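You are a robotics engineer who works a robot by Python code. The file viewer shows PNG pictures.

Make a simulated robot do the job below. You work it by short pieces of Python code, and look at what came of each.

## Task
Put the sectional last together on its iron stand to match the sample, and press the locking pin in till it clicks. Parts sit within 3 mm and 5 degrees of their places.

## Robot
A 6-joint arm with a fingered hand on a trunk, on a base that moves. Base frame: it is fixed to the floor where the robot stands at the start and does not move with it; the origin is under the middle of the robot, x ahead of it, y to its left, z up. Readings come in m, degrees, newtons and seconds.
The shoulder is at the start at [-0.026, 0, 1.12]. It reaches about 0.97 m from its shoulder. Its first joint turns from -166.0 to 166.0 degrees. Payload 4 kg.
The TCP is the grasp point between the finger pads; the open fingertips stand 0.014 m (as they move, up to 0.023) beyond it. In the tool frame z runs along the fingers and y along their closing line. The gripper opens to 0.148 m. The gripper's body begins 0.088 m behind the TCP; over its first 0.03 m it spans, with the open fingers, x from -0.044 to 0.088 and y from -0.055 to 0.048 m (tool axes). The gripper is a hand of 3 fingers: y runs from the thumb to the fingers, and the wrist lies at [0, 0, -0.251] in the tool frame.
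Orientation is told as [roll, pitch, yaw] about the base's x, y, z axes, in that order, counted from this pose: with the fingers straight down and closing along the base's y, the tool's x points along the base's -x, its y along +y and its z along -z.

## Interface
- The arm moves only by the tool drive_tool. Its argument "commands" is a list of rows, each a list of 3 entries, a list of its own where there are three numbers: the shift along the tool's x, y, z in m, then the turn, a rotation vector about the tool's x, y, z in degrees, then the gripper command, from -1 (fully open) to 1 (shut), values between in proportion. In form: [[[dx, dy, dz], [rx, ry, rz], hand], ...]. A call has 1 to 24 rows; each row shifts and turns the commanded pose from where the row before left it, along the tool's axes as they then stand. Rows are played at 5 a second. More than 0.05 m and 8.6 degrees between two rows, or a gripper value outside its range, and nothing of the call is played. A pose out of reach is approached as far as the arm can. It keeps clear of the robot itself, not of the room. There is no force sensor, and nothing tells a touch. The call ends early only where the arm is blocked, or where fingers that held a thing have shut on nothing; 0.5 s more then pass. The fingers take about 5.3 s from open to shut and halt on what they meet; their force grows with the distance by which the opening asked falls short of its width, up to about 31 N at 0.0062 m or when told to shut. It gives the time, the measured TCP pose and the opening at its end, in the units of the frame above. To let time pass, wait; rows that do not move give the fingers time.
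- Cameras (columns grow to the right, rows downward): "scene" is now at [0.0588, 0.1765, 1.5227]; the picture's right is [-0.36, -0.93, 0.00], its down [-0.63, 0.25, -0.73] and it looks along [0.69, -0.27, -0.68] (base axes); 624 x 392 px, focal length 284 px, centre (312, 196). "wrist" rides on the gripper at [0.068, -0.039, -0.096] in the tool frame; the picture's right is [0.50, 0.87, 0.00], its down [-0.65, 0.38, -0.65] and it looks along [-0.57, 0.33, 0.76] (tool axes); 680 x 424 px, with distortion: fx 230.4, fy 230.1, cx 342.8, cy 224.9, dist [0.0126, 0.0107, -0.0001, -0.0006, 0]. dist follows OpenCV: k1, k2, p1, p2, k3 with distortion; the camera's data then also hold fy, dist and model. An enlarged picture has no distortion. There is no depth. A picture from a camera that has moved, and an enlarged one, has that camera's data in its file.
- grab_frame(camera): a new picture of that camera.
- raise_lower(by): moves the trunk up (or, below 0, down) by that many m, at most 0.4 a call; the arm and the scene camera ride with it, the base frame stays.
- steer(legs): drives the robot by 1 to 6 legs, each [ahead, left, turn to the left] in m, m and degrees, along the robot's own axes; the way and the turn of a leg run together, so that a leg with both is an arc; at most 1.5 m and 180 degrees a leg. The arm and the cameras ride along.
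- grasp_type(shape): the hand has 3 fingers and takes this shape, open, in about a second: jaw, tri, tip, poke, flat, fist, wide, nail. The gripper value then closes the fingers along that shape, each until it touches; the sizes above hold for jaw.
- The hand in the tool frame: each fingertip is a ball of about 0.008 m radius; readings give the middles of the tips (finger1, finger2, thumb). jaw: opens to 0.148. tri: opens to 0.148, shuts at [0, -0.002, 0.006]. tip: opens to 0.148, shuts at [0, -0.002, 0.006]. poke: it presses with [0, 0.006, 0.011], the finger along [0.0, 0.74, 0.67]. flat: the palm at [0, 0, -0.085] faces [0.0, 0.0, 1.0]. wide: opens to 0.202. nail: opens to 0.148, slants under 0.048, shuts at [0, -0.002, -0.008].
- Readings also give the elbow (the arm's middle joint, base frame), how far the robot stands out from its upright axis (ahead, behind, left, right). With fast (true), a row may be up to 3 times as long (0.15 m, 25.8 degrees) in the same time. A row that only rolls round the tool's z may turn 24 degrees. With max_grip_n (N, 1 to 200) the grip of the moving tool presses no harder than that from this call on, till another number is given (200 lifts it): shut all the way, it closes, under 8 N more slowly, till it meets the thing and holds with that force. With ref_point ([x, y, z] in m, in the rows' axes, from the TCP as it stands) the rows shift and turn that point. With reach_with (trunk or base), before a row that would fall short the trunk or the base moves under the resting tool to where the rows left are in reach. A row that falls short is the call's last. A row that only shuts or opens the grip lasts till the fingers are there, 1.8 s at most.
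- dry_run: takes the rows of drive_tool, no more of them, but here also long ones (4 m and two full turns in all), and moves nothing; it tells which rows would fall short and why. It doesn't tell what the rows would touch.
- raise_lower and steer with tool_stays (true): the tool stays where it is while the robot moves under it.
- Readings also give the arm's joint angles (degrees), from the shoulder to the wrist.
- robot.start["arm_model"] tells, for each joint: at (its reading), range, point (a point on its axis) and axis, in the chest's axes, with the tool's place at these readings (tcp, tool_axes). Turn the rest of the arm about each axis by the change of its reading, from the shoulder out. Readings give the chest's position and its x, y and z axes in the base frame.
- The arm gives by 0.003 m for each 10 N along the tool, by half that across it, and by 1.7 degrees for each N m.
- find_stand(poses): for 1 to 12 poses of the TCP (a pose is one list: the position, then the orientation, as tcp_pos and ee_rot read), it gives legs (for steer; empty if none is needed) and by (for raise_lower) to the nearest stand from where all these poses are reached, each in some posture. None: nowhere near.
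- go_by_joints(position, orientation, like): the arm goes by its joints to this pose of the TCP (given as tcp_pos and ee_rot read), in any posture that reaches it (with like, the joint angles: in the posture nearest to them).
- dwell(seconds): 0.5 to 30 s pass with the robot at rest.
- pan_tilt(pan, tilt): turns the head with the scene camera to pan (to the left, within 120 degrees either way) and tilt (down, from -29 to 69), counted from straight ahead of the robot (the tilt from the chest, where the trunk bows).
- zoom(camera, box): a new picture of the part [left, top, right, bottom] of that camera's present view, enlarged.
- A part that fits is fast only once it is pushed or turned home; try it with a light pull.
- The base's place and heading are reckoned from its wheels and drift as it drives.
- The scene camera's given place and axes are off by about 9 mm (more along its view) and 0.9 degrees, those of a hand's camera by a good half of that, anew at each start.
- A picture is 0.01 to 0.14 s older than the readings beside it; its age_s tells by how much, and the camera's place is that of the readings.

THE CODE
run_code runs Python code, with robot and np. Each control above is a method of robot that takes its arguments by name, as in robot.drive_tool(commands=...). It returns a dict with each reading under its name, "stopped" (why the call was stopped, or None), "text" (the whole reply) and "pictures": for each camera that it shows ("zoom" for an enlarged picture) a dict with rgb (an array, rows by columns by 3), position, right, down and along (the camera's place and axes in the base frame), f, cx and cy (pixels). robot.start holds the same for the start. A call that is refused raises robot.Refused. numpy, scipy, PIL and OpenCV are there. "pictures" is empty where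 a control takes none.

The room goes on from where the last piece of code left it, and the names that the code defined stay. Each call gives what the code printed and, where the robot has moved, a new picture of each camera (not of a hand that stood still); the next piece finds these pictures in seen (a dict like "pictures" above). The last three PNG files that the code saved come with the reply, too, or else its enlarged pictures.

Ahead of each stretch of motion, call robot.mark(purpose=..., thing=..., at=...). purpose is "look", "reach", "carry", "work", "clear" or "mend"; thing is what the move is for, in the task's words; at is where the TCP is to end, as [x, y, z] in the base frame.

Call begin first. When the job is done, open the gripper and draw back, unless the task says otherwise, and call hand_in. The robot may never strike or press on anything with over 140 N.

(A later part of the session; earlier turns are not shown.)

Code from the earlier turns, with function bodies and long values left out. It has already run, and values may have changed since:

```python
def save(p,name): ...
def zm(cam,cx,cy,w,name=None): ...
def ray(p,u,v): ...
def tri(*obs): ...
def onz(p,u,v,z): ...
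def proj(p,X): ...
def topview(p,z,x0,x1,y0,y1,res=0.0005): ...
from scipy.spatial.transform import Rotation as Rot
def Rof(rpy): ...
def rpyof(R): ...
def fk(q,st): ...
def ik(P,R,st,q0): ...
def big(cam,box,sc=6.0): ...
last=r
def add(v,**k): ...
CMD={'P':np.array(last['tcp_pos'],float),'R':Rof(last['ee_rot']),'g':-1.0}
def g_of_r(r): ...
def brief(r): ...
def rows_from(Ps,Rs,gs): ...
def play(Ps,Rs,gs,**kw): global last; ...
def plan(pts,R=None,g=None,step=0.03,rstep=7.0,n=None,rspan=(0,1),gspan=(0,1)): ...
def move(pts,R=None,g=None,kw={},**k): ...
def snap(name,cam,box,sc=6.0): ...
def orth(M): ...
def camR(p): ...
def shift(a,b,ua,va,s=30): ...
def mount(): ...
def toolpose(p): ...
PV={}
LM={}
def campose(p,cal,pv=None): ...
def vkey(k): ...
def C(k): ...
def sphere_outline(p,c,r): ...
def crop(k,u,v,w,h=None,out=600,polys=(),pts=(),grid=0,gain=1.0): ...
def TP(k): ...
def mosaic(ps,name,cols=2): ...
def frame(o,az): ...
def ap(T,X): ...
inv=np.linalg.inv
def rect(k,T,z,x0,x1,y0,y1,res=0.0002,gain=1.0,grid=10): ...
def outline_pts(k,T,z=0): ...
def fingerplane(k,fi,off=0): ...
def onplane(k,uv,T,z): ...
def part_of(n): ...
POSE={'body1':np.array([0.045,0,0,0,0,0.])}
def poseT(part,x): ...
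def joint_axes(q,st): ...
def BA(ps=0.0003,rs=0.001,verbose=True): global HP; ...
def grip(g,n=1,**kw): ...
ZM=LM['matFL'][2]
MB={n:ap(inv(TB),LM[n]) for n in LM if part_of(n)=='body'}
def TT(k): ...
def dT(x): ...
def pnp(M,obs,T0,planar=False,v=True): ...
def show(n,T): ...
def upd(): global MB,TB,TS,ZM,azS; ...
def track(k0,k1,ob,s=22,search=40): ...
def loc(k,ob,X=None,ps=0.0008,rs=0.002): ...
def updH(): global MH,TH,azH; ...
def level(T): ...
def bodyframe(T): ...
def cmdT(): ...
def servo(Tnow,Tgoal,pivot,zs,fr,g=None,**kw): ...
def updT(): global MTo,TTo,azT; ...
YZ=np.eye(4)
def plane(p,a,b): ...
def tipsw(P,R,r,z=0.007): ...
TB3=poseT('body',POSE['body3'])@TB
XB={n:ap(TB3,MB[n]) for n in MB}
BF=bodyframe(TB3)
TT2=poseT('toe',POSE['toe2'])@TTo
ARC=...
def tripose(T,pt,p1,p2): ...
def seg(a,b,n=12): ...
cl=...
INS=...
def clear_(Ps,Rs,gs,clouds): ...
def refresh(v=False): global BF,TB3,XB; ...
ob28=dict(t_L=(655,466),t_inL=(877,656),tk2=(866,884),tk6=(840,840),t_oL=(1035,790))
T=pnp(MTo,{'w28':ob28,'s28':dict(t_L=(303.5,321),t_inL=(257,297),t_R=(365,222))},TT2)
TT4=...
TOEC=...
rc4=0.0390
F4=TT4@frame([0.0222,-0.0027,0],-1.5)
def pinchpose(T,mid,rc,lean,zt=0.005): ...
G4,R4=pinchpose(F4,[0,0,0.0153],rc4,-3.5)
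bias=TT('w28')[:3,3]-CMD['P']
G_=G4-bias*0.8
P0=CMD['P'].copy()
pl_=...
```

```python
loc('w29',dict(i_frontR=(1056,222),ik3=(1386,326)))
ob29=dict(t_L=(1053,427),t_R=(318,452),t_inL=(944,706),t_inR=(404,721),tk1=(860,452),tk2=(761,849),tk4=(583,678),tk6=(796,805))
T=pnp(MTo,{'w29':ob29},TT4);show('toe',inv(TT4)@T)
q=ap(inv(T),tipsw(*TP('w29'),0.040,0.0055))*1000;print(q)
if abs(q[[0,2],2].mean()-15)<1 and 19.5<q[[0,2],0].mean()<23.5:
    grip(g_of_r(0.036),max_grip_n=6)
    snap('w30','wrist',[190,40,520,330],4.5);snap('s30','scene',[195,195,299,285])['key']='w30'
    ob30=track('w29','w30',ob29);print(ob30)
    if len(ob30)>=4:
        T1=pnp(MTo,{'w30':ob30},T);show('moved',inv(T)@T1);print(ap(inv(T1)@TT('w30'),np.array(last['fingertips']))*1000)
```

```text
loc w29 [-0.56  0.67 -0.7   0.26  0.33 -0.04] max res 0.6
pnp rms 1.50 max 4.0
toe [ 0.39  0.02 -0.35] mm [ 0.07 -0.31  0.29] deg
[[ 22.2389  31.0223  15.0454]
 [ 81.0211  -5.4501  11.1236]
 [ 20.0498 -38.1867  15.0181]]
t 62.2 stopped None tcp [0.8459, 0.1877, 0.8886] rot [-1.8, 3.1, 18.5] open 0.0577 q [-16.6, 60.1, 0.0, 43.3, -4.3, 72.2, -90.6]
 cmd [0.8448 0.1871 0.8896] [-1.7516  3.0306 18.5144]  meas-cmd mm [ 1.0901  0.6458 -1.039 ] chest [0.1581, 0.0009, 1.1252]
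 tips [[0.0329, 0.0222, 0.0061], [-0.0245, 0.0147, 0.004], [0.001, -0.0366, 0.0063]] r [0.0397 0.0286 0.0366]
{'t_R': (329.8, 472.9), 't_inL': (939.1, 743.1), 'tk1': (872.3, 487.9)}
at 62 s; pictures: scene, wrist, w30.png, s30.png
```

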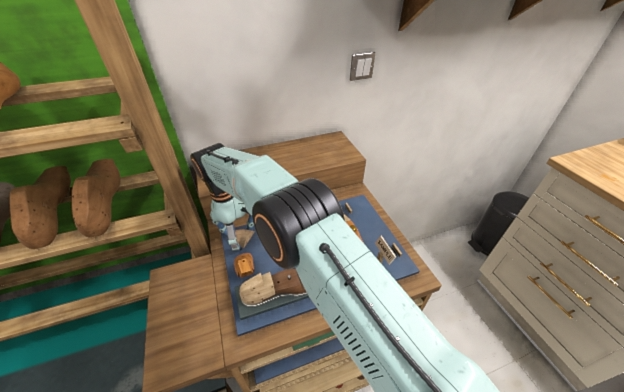

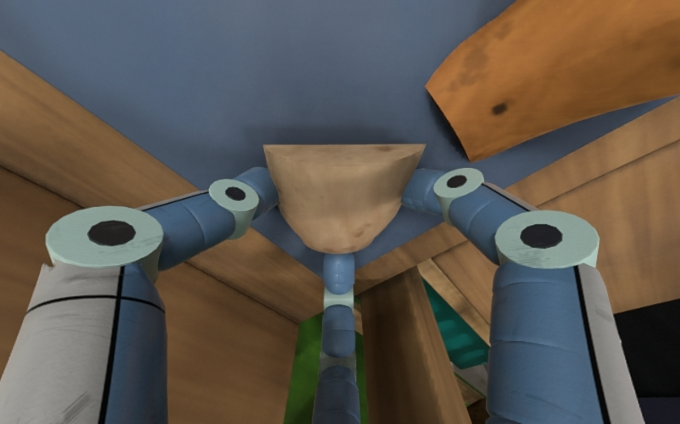

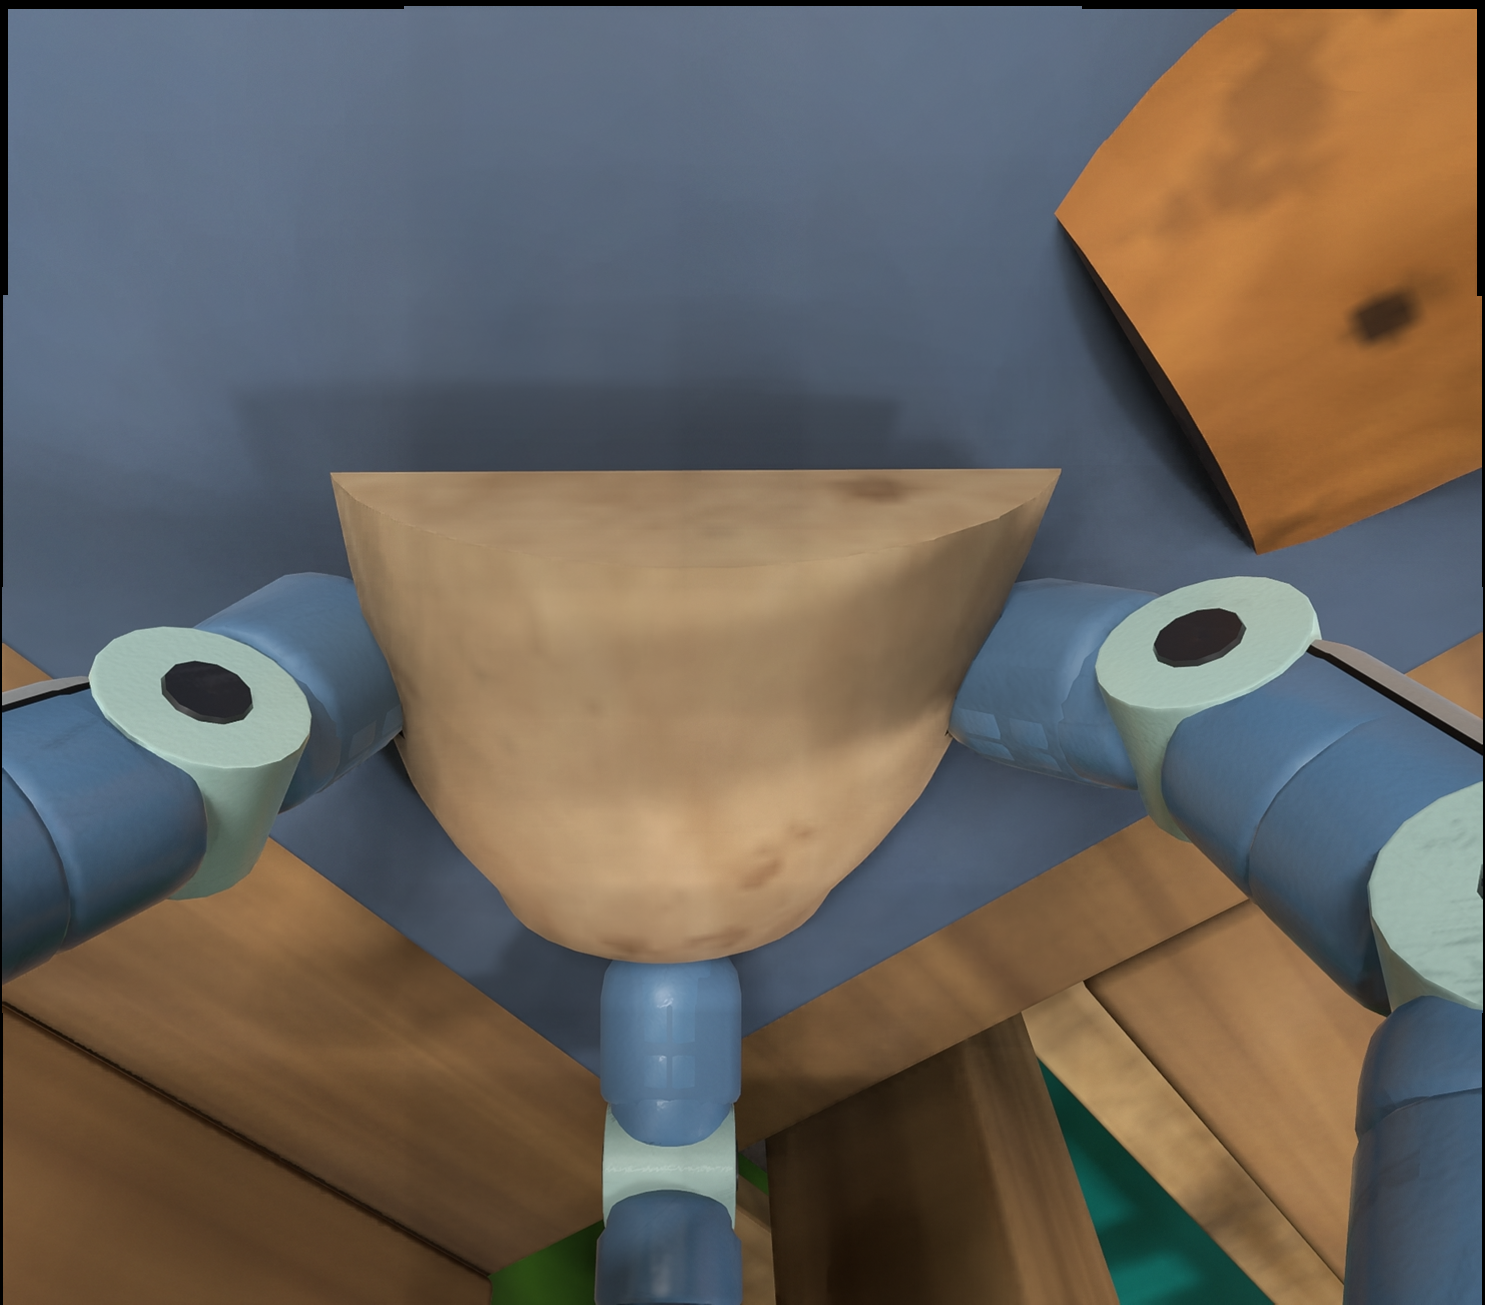

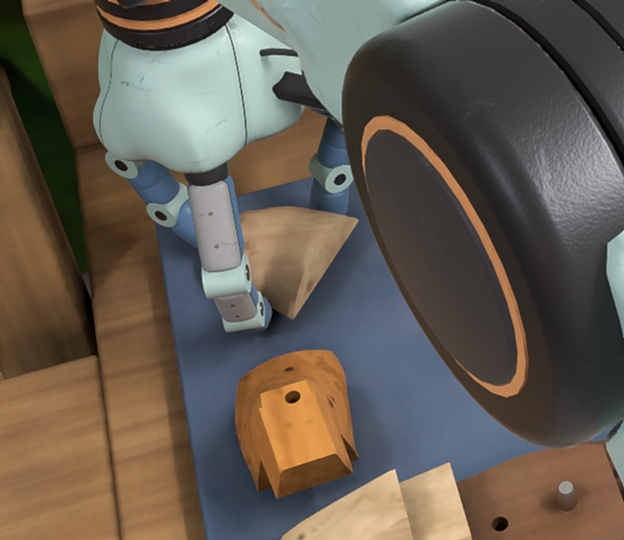

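```python
loc('w30',dict(i_frontR=(1054,213),ik3=(1385,315),i_frontL=(1256,554)))
ob30=dict(t_L=(1062,468),t_R=(330,473),t_inL=(945,737),t_inR=(405,741),tk1=(872,488),tk2=(763,875),tk4=(595,707),tk6=(798,833))
T1=pnp(MTo,{'w30':ob30},T);show('moved',inv(T)@T1);print(ap(inv(T1)@TT('w30'),np.array(last['fingertips']))*1000)
HT=inv(TT('w30'))@T1
TTgoal=BF@frame([0.0502,0,0],0)
Tg=TTgoal@inv(HT);print(Tg[:3,3],rpyof(Tg[:3,:3]))
robot.mark(purpose='carry',thing='round toe section of the last',at=Tg[:3,3].tolist())
move([CMD['P']+[0,-0.0005,0.012]],n=4)
snap('w31','wrist',[190,40,520,330],4.5)
ob31=track('w30','w31',ob30);print(ob31)
```

```text
loc w30 [-0.82  0.91  1.11  1.71  1.19  1.17] max res 1.6
pnp rms 1.56 max 4.8
moved [3.12 1.28 1.09] mm [-0.65 -0.09 -1.69] deg
[[ 21.5738  31.594   13.4559]
 [ 67.5698  -3.5821  11.8967]
 [ 19.7921 -35.2711  12.4714]]
[0.6366 0.0342 0.9023] [  -1.3094    3.821  -121.1934]
t 63.5 stopped None tcp [0.8465, 0.1858, 0.9015] rot [-1.8, 3.1, 18.5] open 0.0576 q [-16.6, 59.0, 0.0, 43.4, -4.3, 73.1, -90.6]
 cmd [0.8448 0.1866 0.9016] [-1.7516  3.0306 18.5144]  meas-cmd mm [ 1.6901 -0.7542 -0.139 ] chest [0.1581, 0.0009, 1.1252]
 tips [[0.0331, 0.0212, 0.0063], [-0.0245, 0.0147, 0.004], [0.001, -0.0366, 0.0063]] r [0.0393 0.0286 0.0366]
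{'t_L': (1060.7, 462.9), 't_R': (326.7, 472.9), 't_inL': (945.0, 734.1), 't_inR': (405.1, 740.4), 'tk1': (870.3, 484.2), 'tk2': (763.8, 871.8), 'tk6': (797.1, 830.8)}
at 63 s; pictures: scene, wrist, w31.png
```

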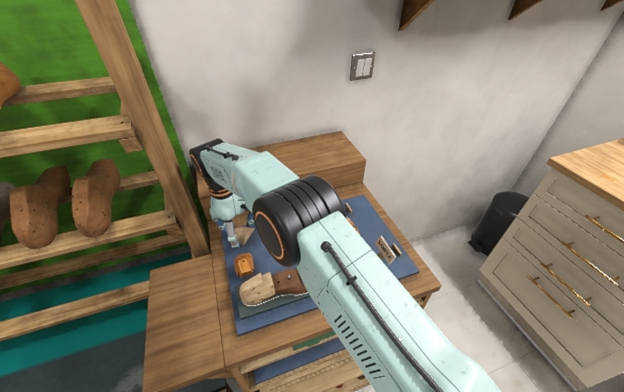

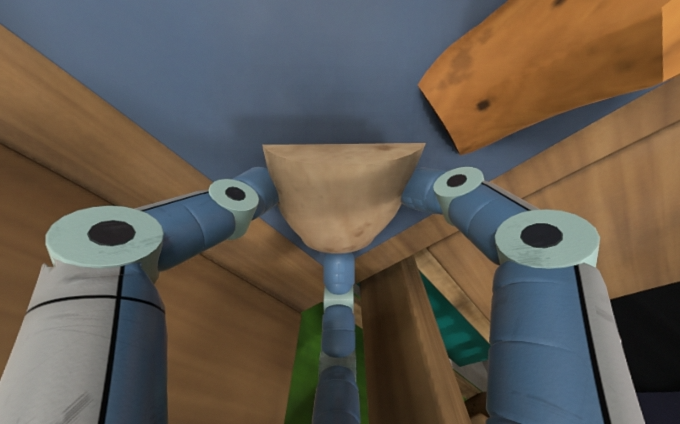

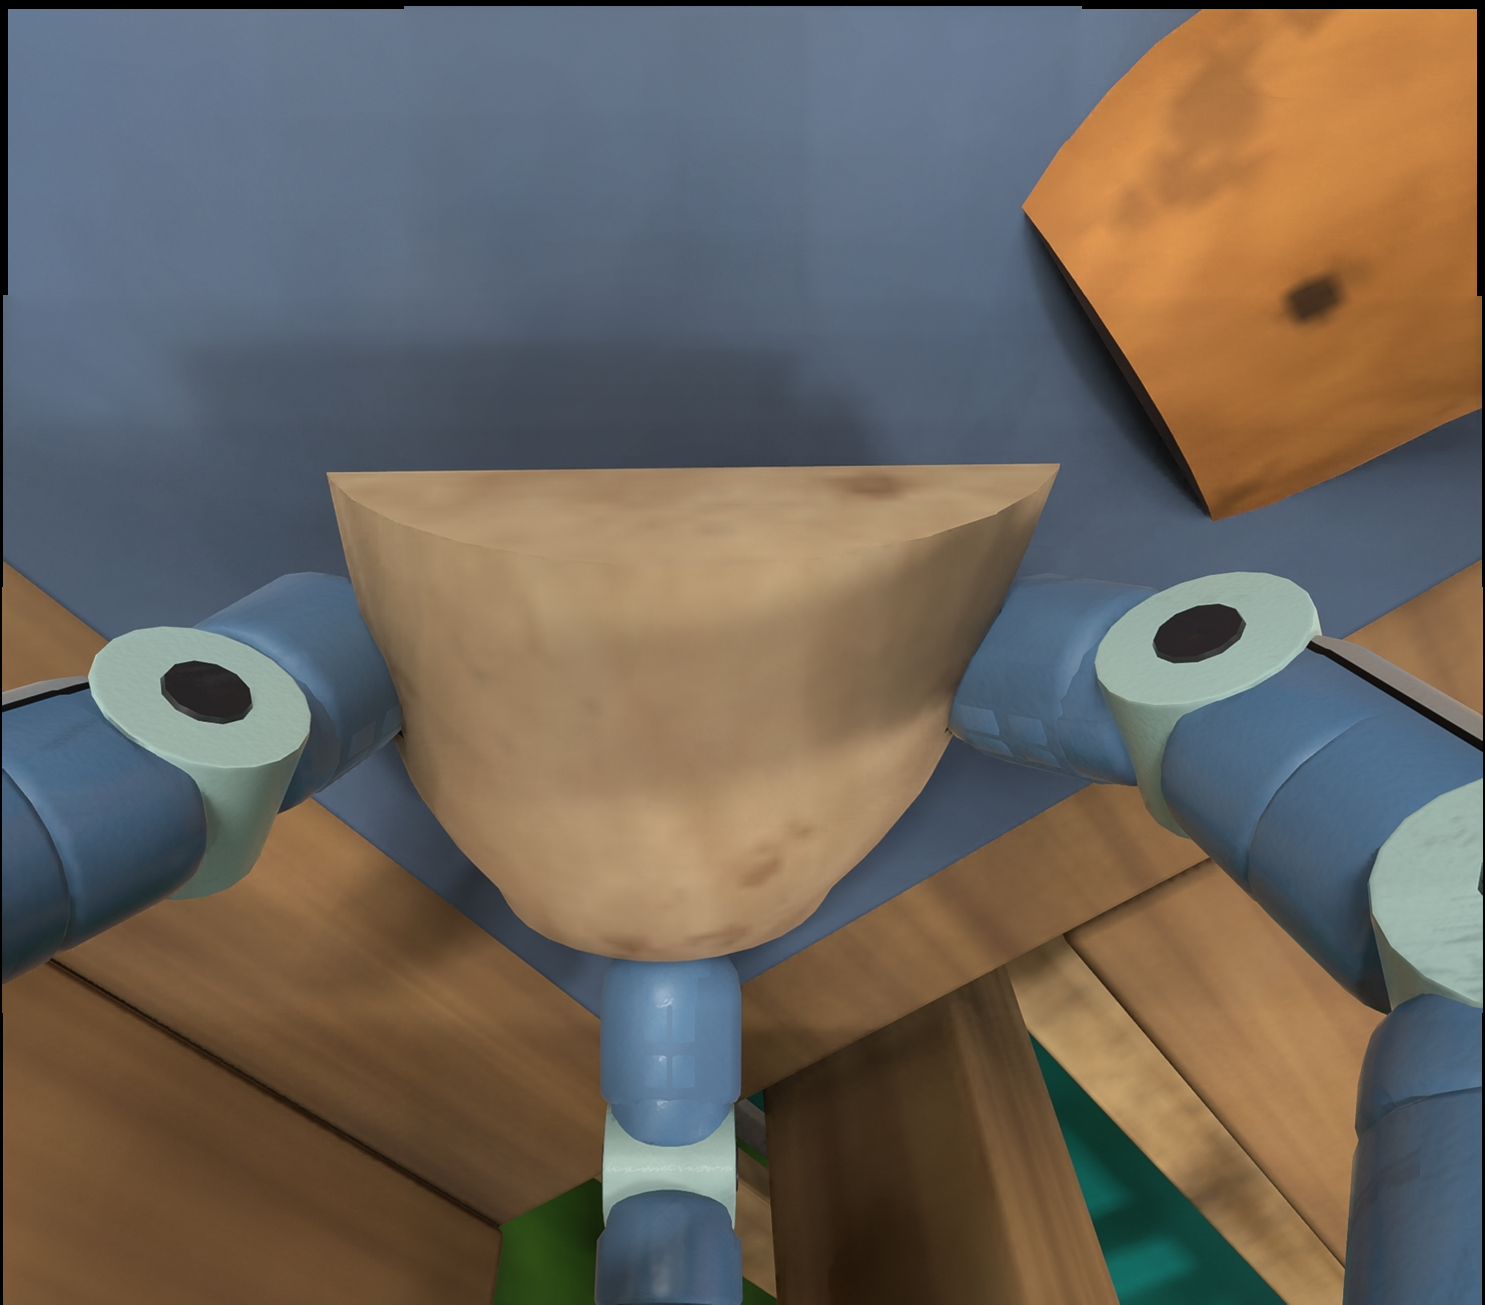

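```python
T1=pnp(MTo,{'w31':ob31},TT('w31')@HT);HT=inv(TT('w31'))@T1
Tg=TTgoal@inv(HT);H=Tg[:3,3]+[-0.0008,0,0.016]
move([[0.822,0.15,0.926],[0.745,0.08,0.94],H+[0.022,0.001,0.02],H+[0.002,-0.0005,0.009],H],R=Tg[:3,:3],n=24,rspan=(0.0,0.9))
snap('w32','wrist',[190,10,520,300],4.5);snap('s32','scene',[235,220,345,324])['key']='w32'
```

```text
pnp rms 1.98 max 5.6
t 68.7 stopped None tcp [0.6366, 0.034, 0.9184] rot [-1.4, 3.6, -121.8] open 0.0576 q [-2.0, 21.3, 0.0, 115.6, 6.3, 34.6, 28.7]
 cmd [0.6357 0.034  0.9183] [  -1.3308    3.6111 -121.6065]  meas-cmd mm [0.9186 0.0358 0.0852] chest [0.1581, 0.0009, 1.1252]
 tips [[0.0341, 0.0213, 0.0055], [-0.0245, 0.0147, 0.004], [0.001, -0.0366, 0.0063]] r [0.0402 0.0286 0.0366]
at 69 s; pictures: scene, wrist, w32.png, s32.png
```

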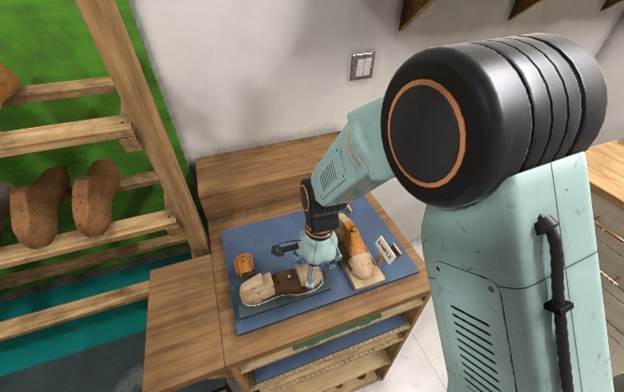

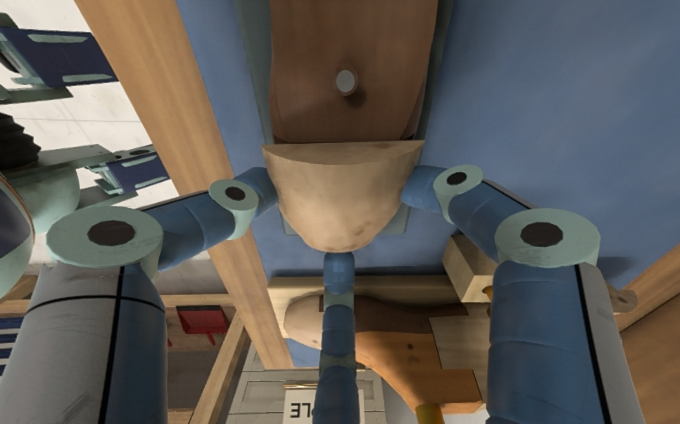

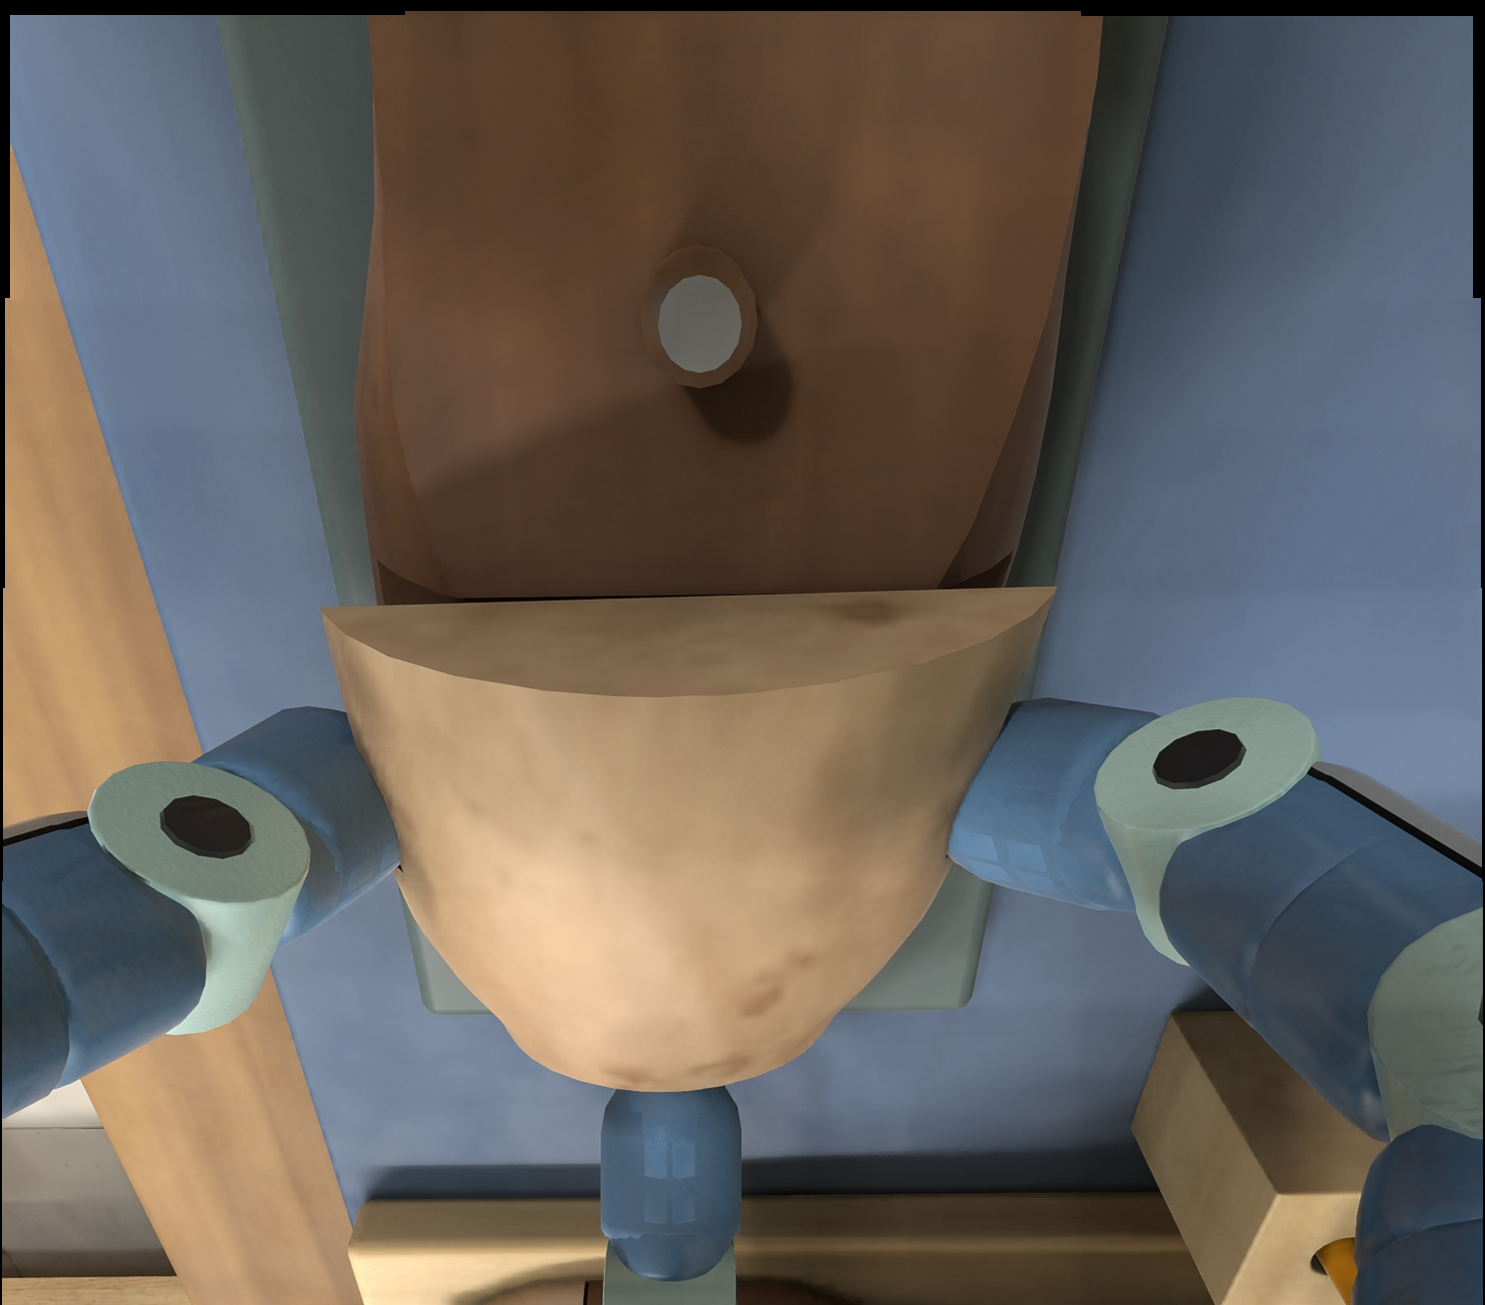

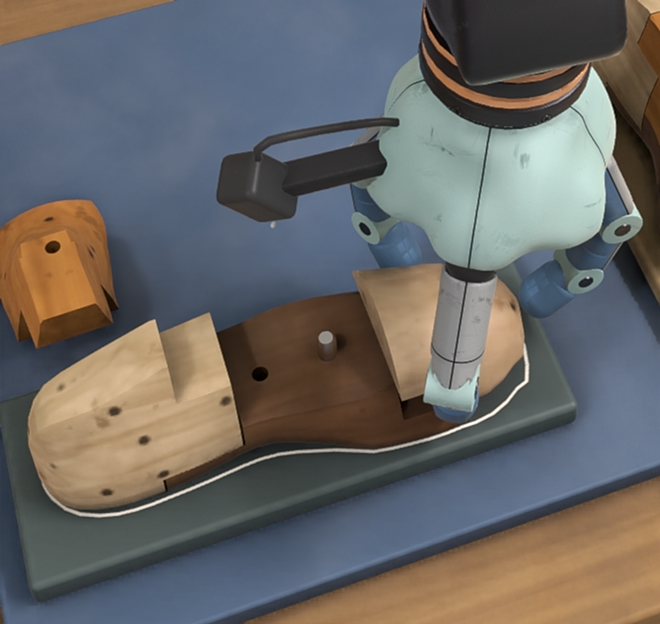

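```python
MB['b_finL']=np.array([0.0493,0.0312,0.0153]);XB['b_finL']=ap(TB3,MB['b_finL'])
print({n:np.round(ap(inv(BF),XB[n])*1000,1).tolist() for n in('mpeg','tpeg','b_finR','b_finL','b_fstepR','b_fstepL','b_frontL')})
obb32=dict(mpeg=(699.5,323.5),b_finR=(378,559),b_finL=(1012,551),b_fstepR=(458,597))
loc('w32',obb32,XB)
ob32=dict(t_L=(1056,586),t_R=(321,608),t_inL=(945,858),t_inR=(403,873),tk1=(866,611),tk2=(762,999),tk4=(588,838),tk6=(797,957),apex=(683,697))
PV[vkey('s32')]=PV[vkey('s26')]
loc('s32',dict(mpeg=(326,338),bhole=(260,374)),XB,0.0005,0.001)
T1=pnp(MTo,{'w32':ob32},TT('w32')@HT);show('toe in body',inv(BF)@T1)
T2=pnp(MTo,{'w32':ob32,'s32':dict(t_L=(353,270),t_R=(400,401))},T1);show('toe in body',inv(BF)@T2)
PIVT=[0.0107,0,0.0165]
for T in(T1,T2): print('mouth',ap(inv(BF)@T,PIVT)*1000,'step',ap(inv(BF)@T,[0.027,0,0.002])*1000)
print(ap(inv(T1)@TT('w32'),np.array(last['fingertips']))*1000)
```

```text
{'mpeg': [27.9, -0.0, 40.1], 'tpeg': [60.7, -0.0, 26.4], 'b_finR': [49.4, -31.7, 16.6], 'b_finL': [49.3, 31.2, 15.8], 'b_fstepR': [49.1, -21.4, 28.9], 'b_fstepL': [49.3, 21.1, 29.0], 'b_frontL': [76.1, 25.2, 15.7]}
loc w32 [ 0.2  -0.44  0.33  3.13  1.49  2.39] max res 2.7
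loc s32 [ 0.04 -0.01  0.02 -0.03 -0.13  0.01] max res 0.2
pnp rms 1.97 max 4.6
toe in body [47.93 -0.66 16.34] mm [0.39 1.31 1.1 ] deg
pnp rms 1.96 max 4.5
toe in body [47.92 -0.65 16.37] mm [0.33 1.32 1.05] deg
mouth [59.0065 -0.5625 32.5906] step [74.9672 -0.1563 17.7234]
mouth [58.9946 -0.5479 32.6154] step [74.9528 -0.1714 17.7449]
[[ 21.7848  31.7033  14.1018]
 [ 68.2788  -4.5921  13.2561]
 [ 19.6438 -34.9543  13.1877]]
at 69 s; pictures: none, as the robot has not moved
```

```python
TTgoal=BF@frame([0.0501,0,0],0)
r=servo(T2,TTgoal,PIVT,[0.016,0.015,0.0125,0.009,0.006],[0.7,1,1,1,1])
snap('w33','wrist',[190,10,520,300],4.5)
ob33=track('w32','w33',{k:v for k,v in ob32.items() if k!='apex'},s=16,search=25);print({n:np.round(np.subtract(ob33[n],ob32[n]),1).tolist() for n in ob33})
```

```text
t 70.0 stopped None tcp [0.6373, 0.032, 0.91] rot [-1.2, 2.5, -122.6] open 0.0576 q [-2.5, 22.3, 0.0, 115.5, 4.0, 33.9, 31.8]
 cmd [0.6356 0.0323 0.9089] [  -0.9277    2.3137 -122.6302]  meas-cmd mm [ 1.6562 -0.2836  1.066 ] chest [0.1583, 0.0009, 1.1253]
 tips [[0.0341, 0.0213, 0.0055], [-0.0245, 0.0147, 0.004], [0.001, -0.0366, 0.0063]] r [0.0402 0.0286 0.0366]
{'t_L': [3.7, 2.6], 't_inL': [1.9, 0.4], 't_inR': [1.1, 0.1], 'tk2': [0.7, 0.7], 'tk4': [0.2, 0.3], 'tk6': [1.1, 1.3]}
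at 70 s; pictures: scene, wrist, w33.png
```

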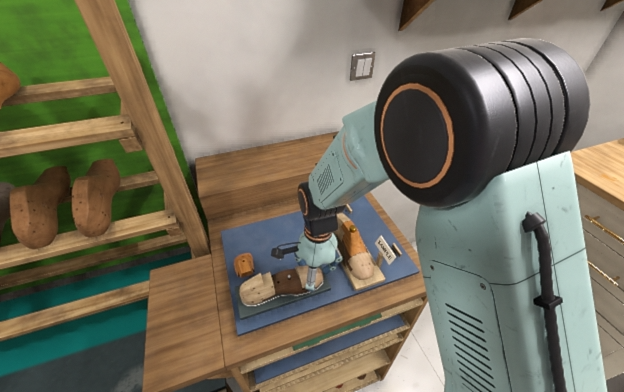

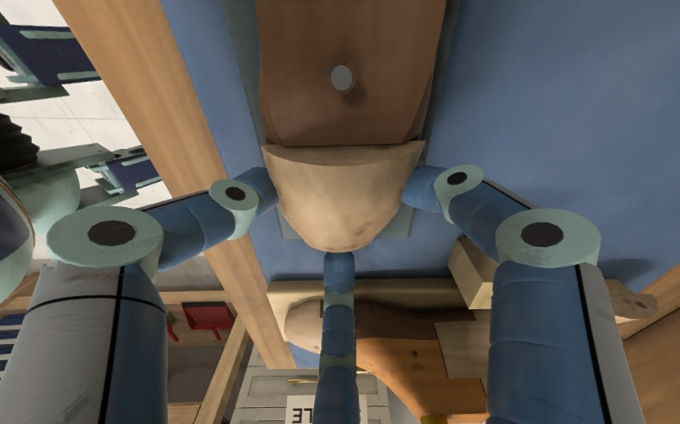

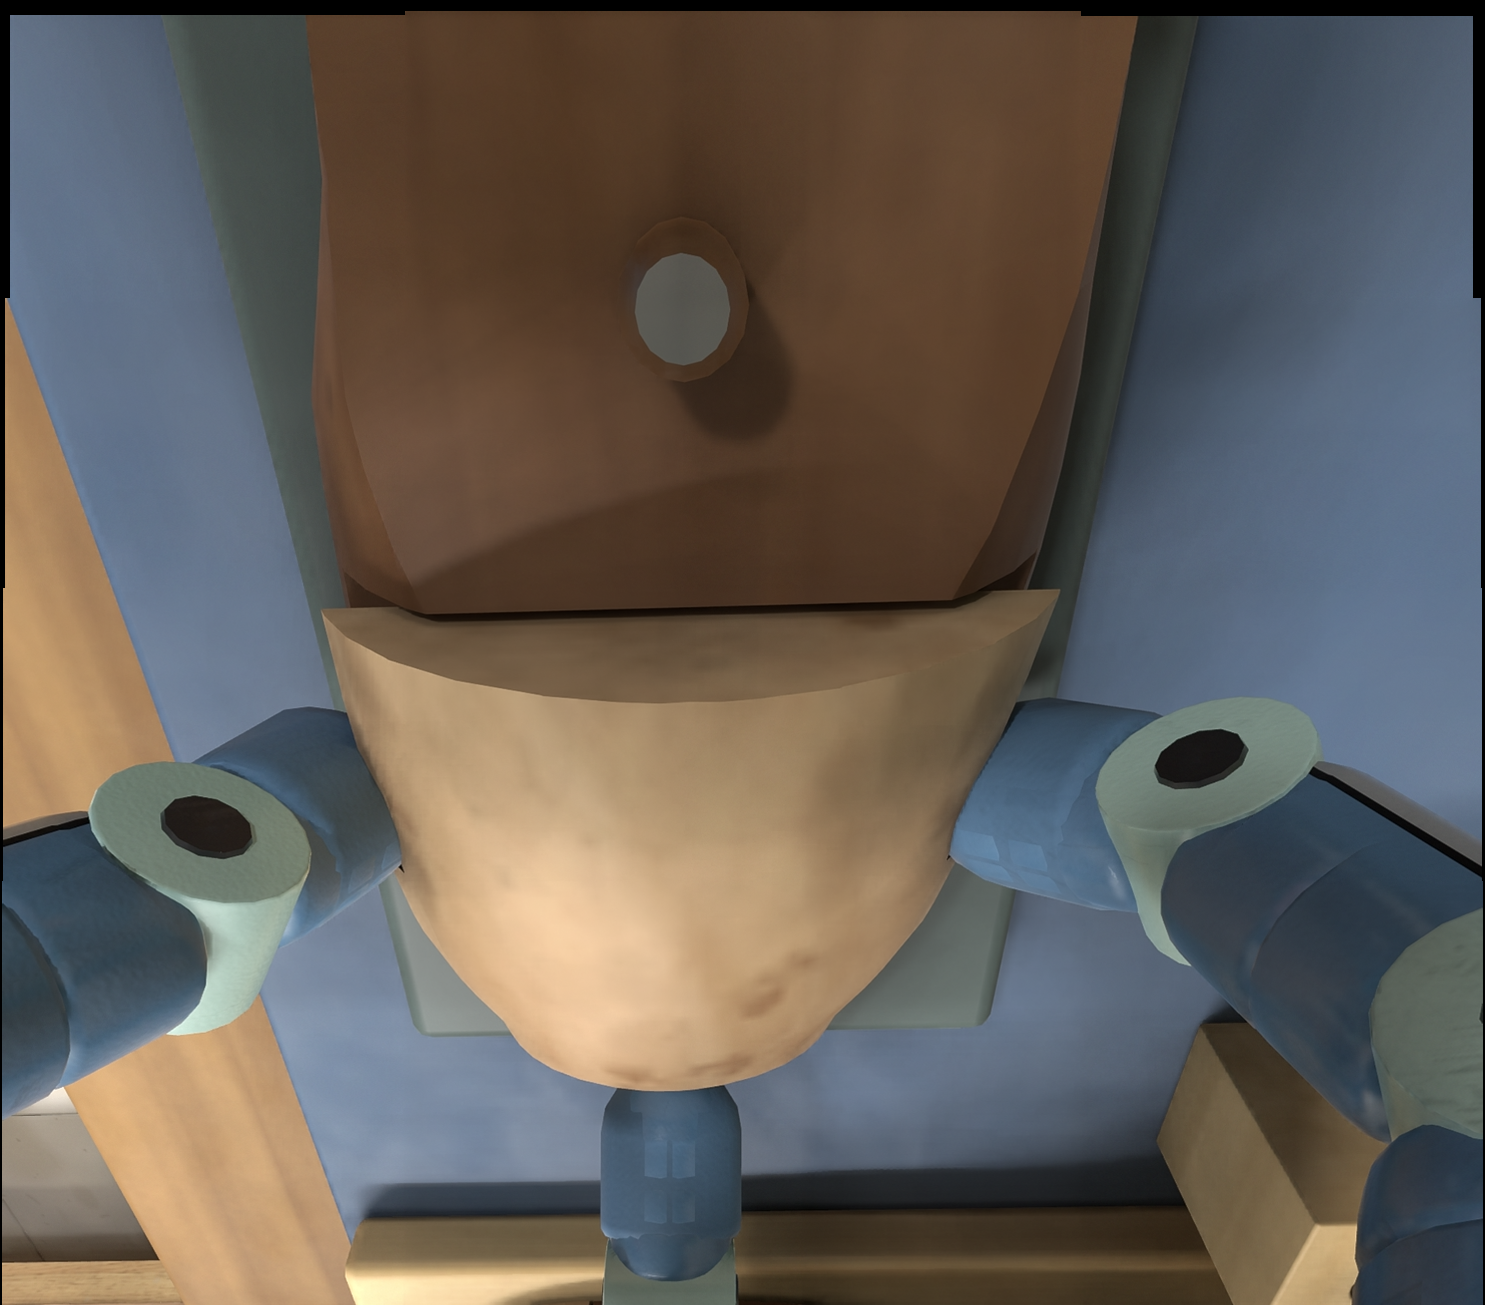

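```python
robot.mark(purpose='work',thing='round toe section of the last',at=(CMD['P']-[0,0,0.0055]).tolist())
move([CMD['P']+[-0.0003,0,-0.0055]],n=4)
snap('w34','wrist',[190,10,520,300],3)
robot.mark(purpose='clear',thing='round toe section of the last',at=CMD['P'].tolist())
grip(g_of_r(0.0485),max_grip_n=10)
snap('w35','wrist',[190,10,520,300],4.5);snap('s35','scene',[235,220,345,324])['key']='w35'
```

```text
t 71.1 stopped None tcp [0.6369, 0.0326, 0.9081] rot [-1.1, 2.6, -122.9] open 0.0582 q [-2.4, 22.7, 0.0, 115.6, 4.4, 33.4, 31.6]
 cmd [0.6353 0.0323 0.9034] [  -0.9277    2.3137 -122.6302]  meas-cmd mm [1.5562 0.3164 4.666 ] chest [0.1577, 0.001, 1.1253]
 tips [[0.0341, 0.0213, 0.0055], [-0.0245, 0.0147, 0.004], [0.001, -0.0366, 0.0063]] r [0.0402 0.0286 0.0366]
t 72.3 stopped None tcp [0.6367, 0.0312, 0.9036] rot [-1.1, 2.2, -122.8] open 0.0816 q [-2.5, 23.1, 0.0, 115.6, 3.7, 33.1, 32.2]
 cmd [0.6353 0.0323 0.9034] [  -0.9277    2.3137 -122.6302]  meas-cmd mm [ 1.3562 -1.0836  0.166 ] chest [0.1581, 0.0009, 1.1252]
 tips [[0.0432, 0.0244, 0.0062], [-0.0411, 0.024, 0.0066], [-0.0004, -0.049, 0.006]] r [0.0496 0.0476 0.049 ]
at 72 s; pictures: scene, wrist, w34.png, w35.png, s35.png
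```

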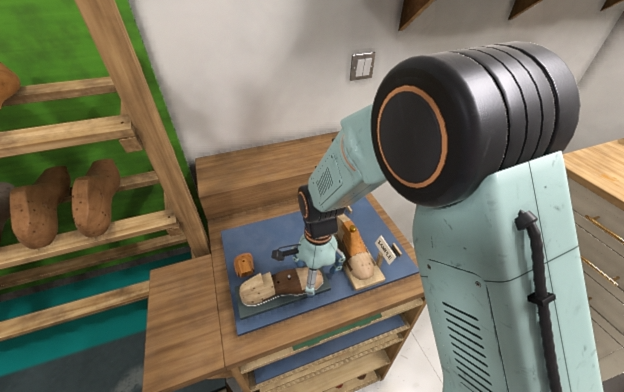

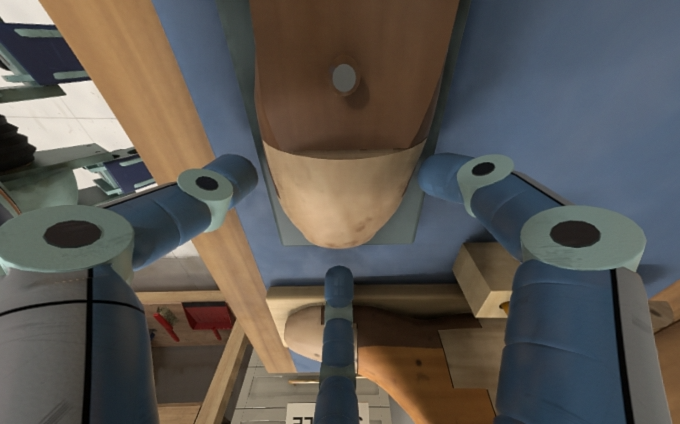

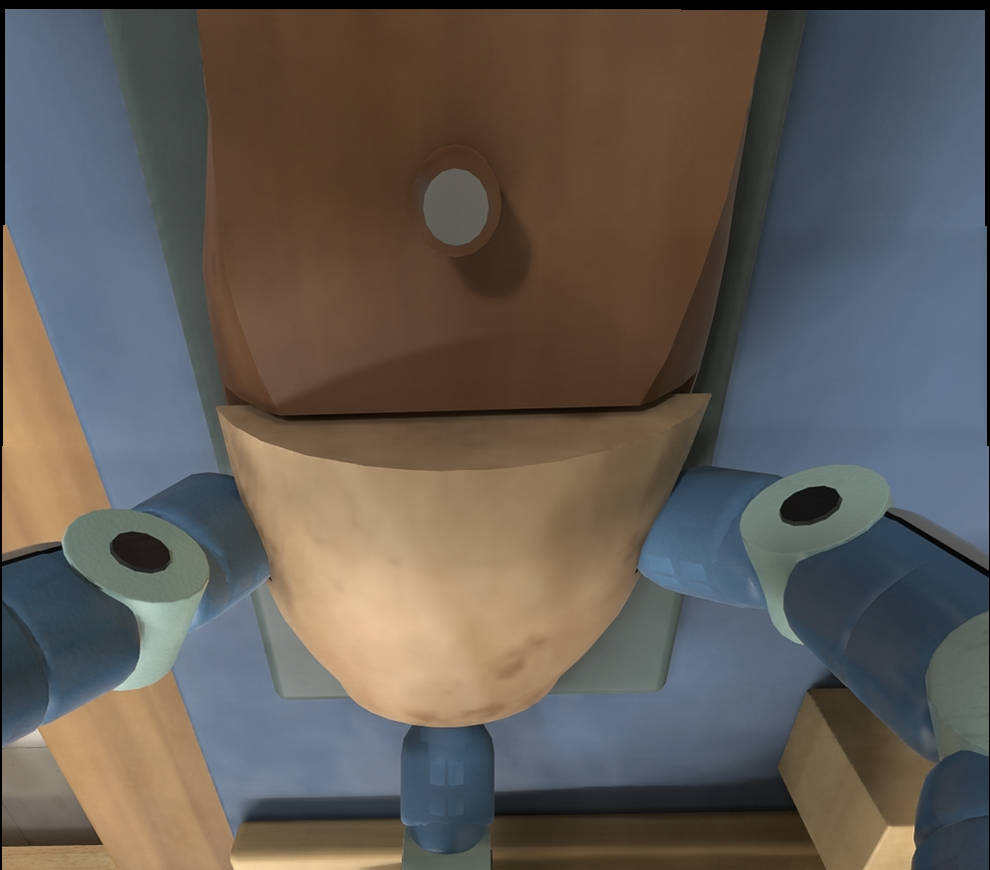

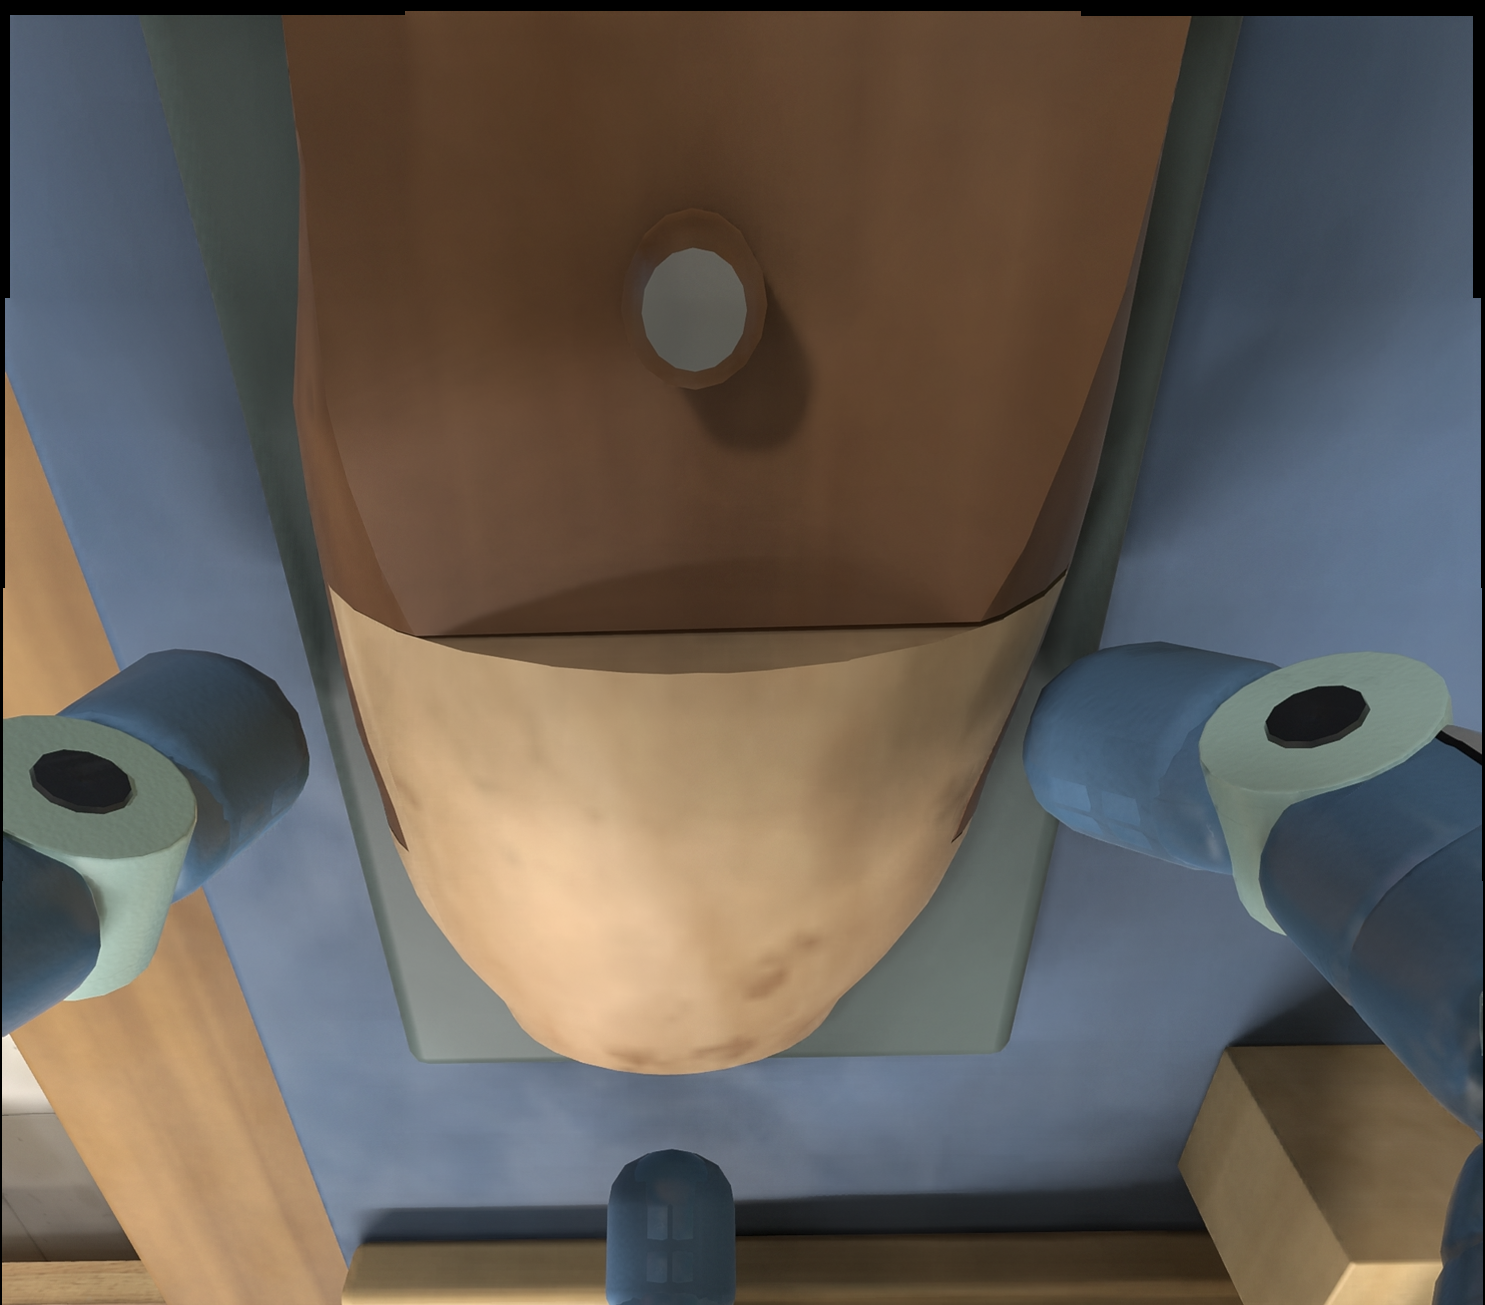

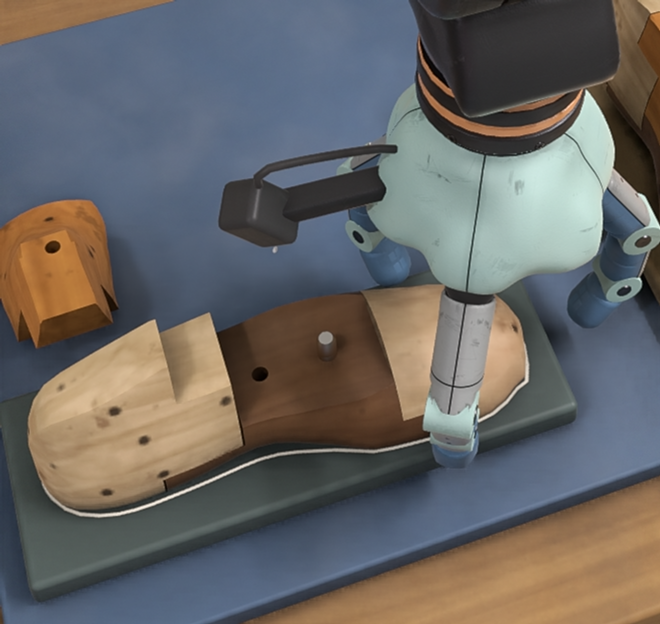

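```python
add('w23i',i_tfR=(949,268),i_tfL=(997,509),ik1=(584,186),ik2=(728,127));add('w10',i_tfR=(910,1123));add('w18',i_tfR=(480,826));add('w3',i_tfR=(1058,1181))
refresh()
def updI():
    global TI,MI,azI
    d=LM['i_topL']-LM['i_topR']+LM['i_ovL']-LM['i_ovR']+2*(LM['i_frontL']-LM['i_frontR'])+LM['i_tfL']-LM['i_tfR'];azI=np.degrees(np.arctan2(d[1],d[0]))-90
    TI=frame([*LM['ihole'][:2],np.mean([LM[n][2] for n in('i_frontL','i_frontR','i_botR')])],azI)
    MI={n:ap(inv(TI),LM[n]) for n in LM if part_of(n)=='inst'}
updI();print(azI,TI[:3,3],ZM,{n:np.round(v*1000,1).tolist() for n,v in MI.items()})
GI,RI=pinchpose(TI,[0.0055,0.002,0.012],0.0312,10,0.0058);print(GI,rpyof(RI),ik(GI,RI,last,last['joint angles']))
robot.mark(purpose='reach',thing='instep block of the last',at=GI.tolist())
P0=CMD['P'].copy()
move([P0+[0,0,0.03],P0+[0.02,0.018,0.062],[0.71,0.115,0.975],GI+[-0.004,-0.008,0.062],GI+[-0.001,0.0005,0.045]],R=RI,g=g_of_r(0.043),step=0.022,rspan=(0.15,0.92),gspan=(0.3,0.8))
snap('w36','wrist',[190,10,520,300],4.5);snap('s36','scene',[215,215,345,324])['key']='w36'
```

```text
0.349115904360886 [0.7325 0.1886 0.8724] 0.8708938999343584 {'ihole': [0.0, 0.0, 40.7], 'i_topL': [-33.5, 11.6, 40.4], 'i_topR': [-33.6, -11.4, 39.7], 'i_ovR': [-33.8, -15.7, 23.2], 'i_botR': [-12.5, -19.9, 0.5], 'ik1': [9.6, -15.9, 18.1], 'ik2': [3.7, -14.6, 22.8], 'i_inR': [-13.2, -15.3, 23.1], 'ik3': [35.4, -1.1, 13.8], 'i_ovL': [-33.5, 16.8, 22.7], 'i_frontR': [49.3, -21.0, -0.3], 'i_frontL': [49.1, 21.1, -0.1], 'i_tfL': [6.8, 12.6, 40.7], 'i_tfR': [6.8, -6.7, 40.6]}
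[0.7523 0.1906 0.8928] [  5.0384  -8.6492 -30.0321] (array([-20.1798,  36.7353,   0.    ,  92.1661, -10.6378,  34.7021, -32.2287]), np.float64(7.258272993364332e-08))
t 77.2 stopped None tcp [0.7521, 0.1905, 0.9376] rot [5.0, -8.5, -30.0] open 0.0693 q [-20.4, 32.4, 0.0, 91.2, -9.4, 40.0, -33.6]
 cmd [0.7513 0.1911 0.9378] [  5.0384  -8.6492 -30.0321]  meas-cmd mm [ 0.8132 -0.5928 -0.1925] chest [0.1582, 0.0009, 1.1252]
 tips [[0.037, 0.021, 0.0058], [-0.0374, 0.0212, 0.006], [-0.0002, -0.042, 0.0053]] r [0.0425 0.043  0.042 ]
at 77 s; pictures: scene, wrist, w36.png, s36.png
```

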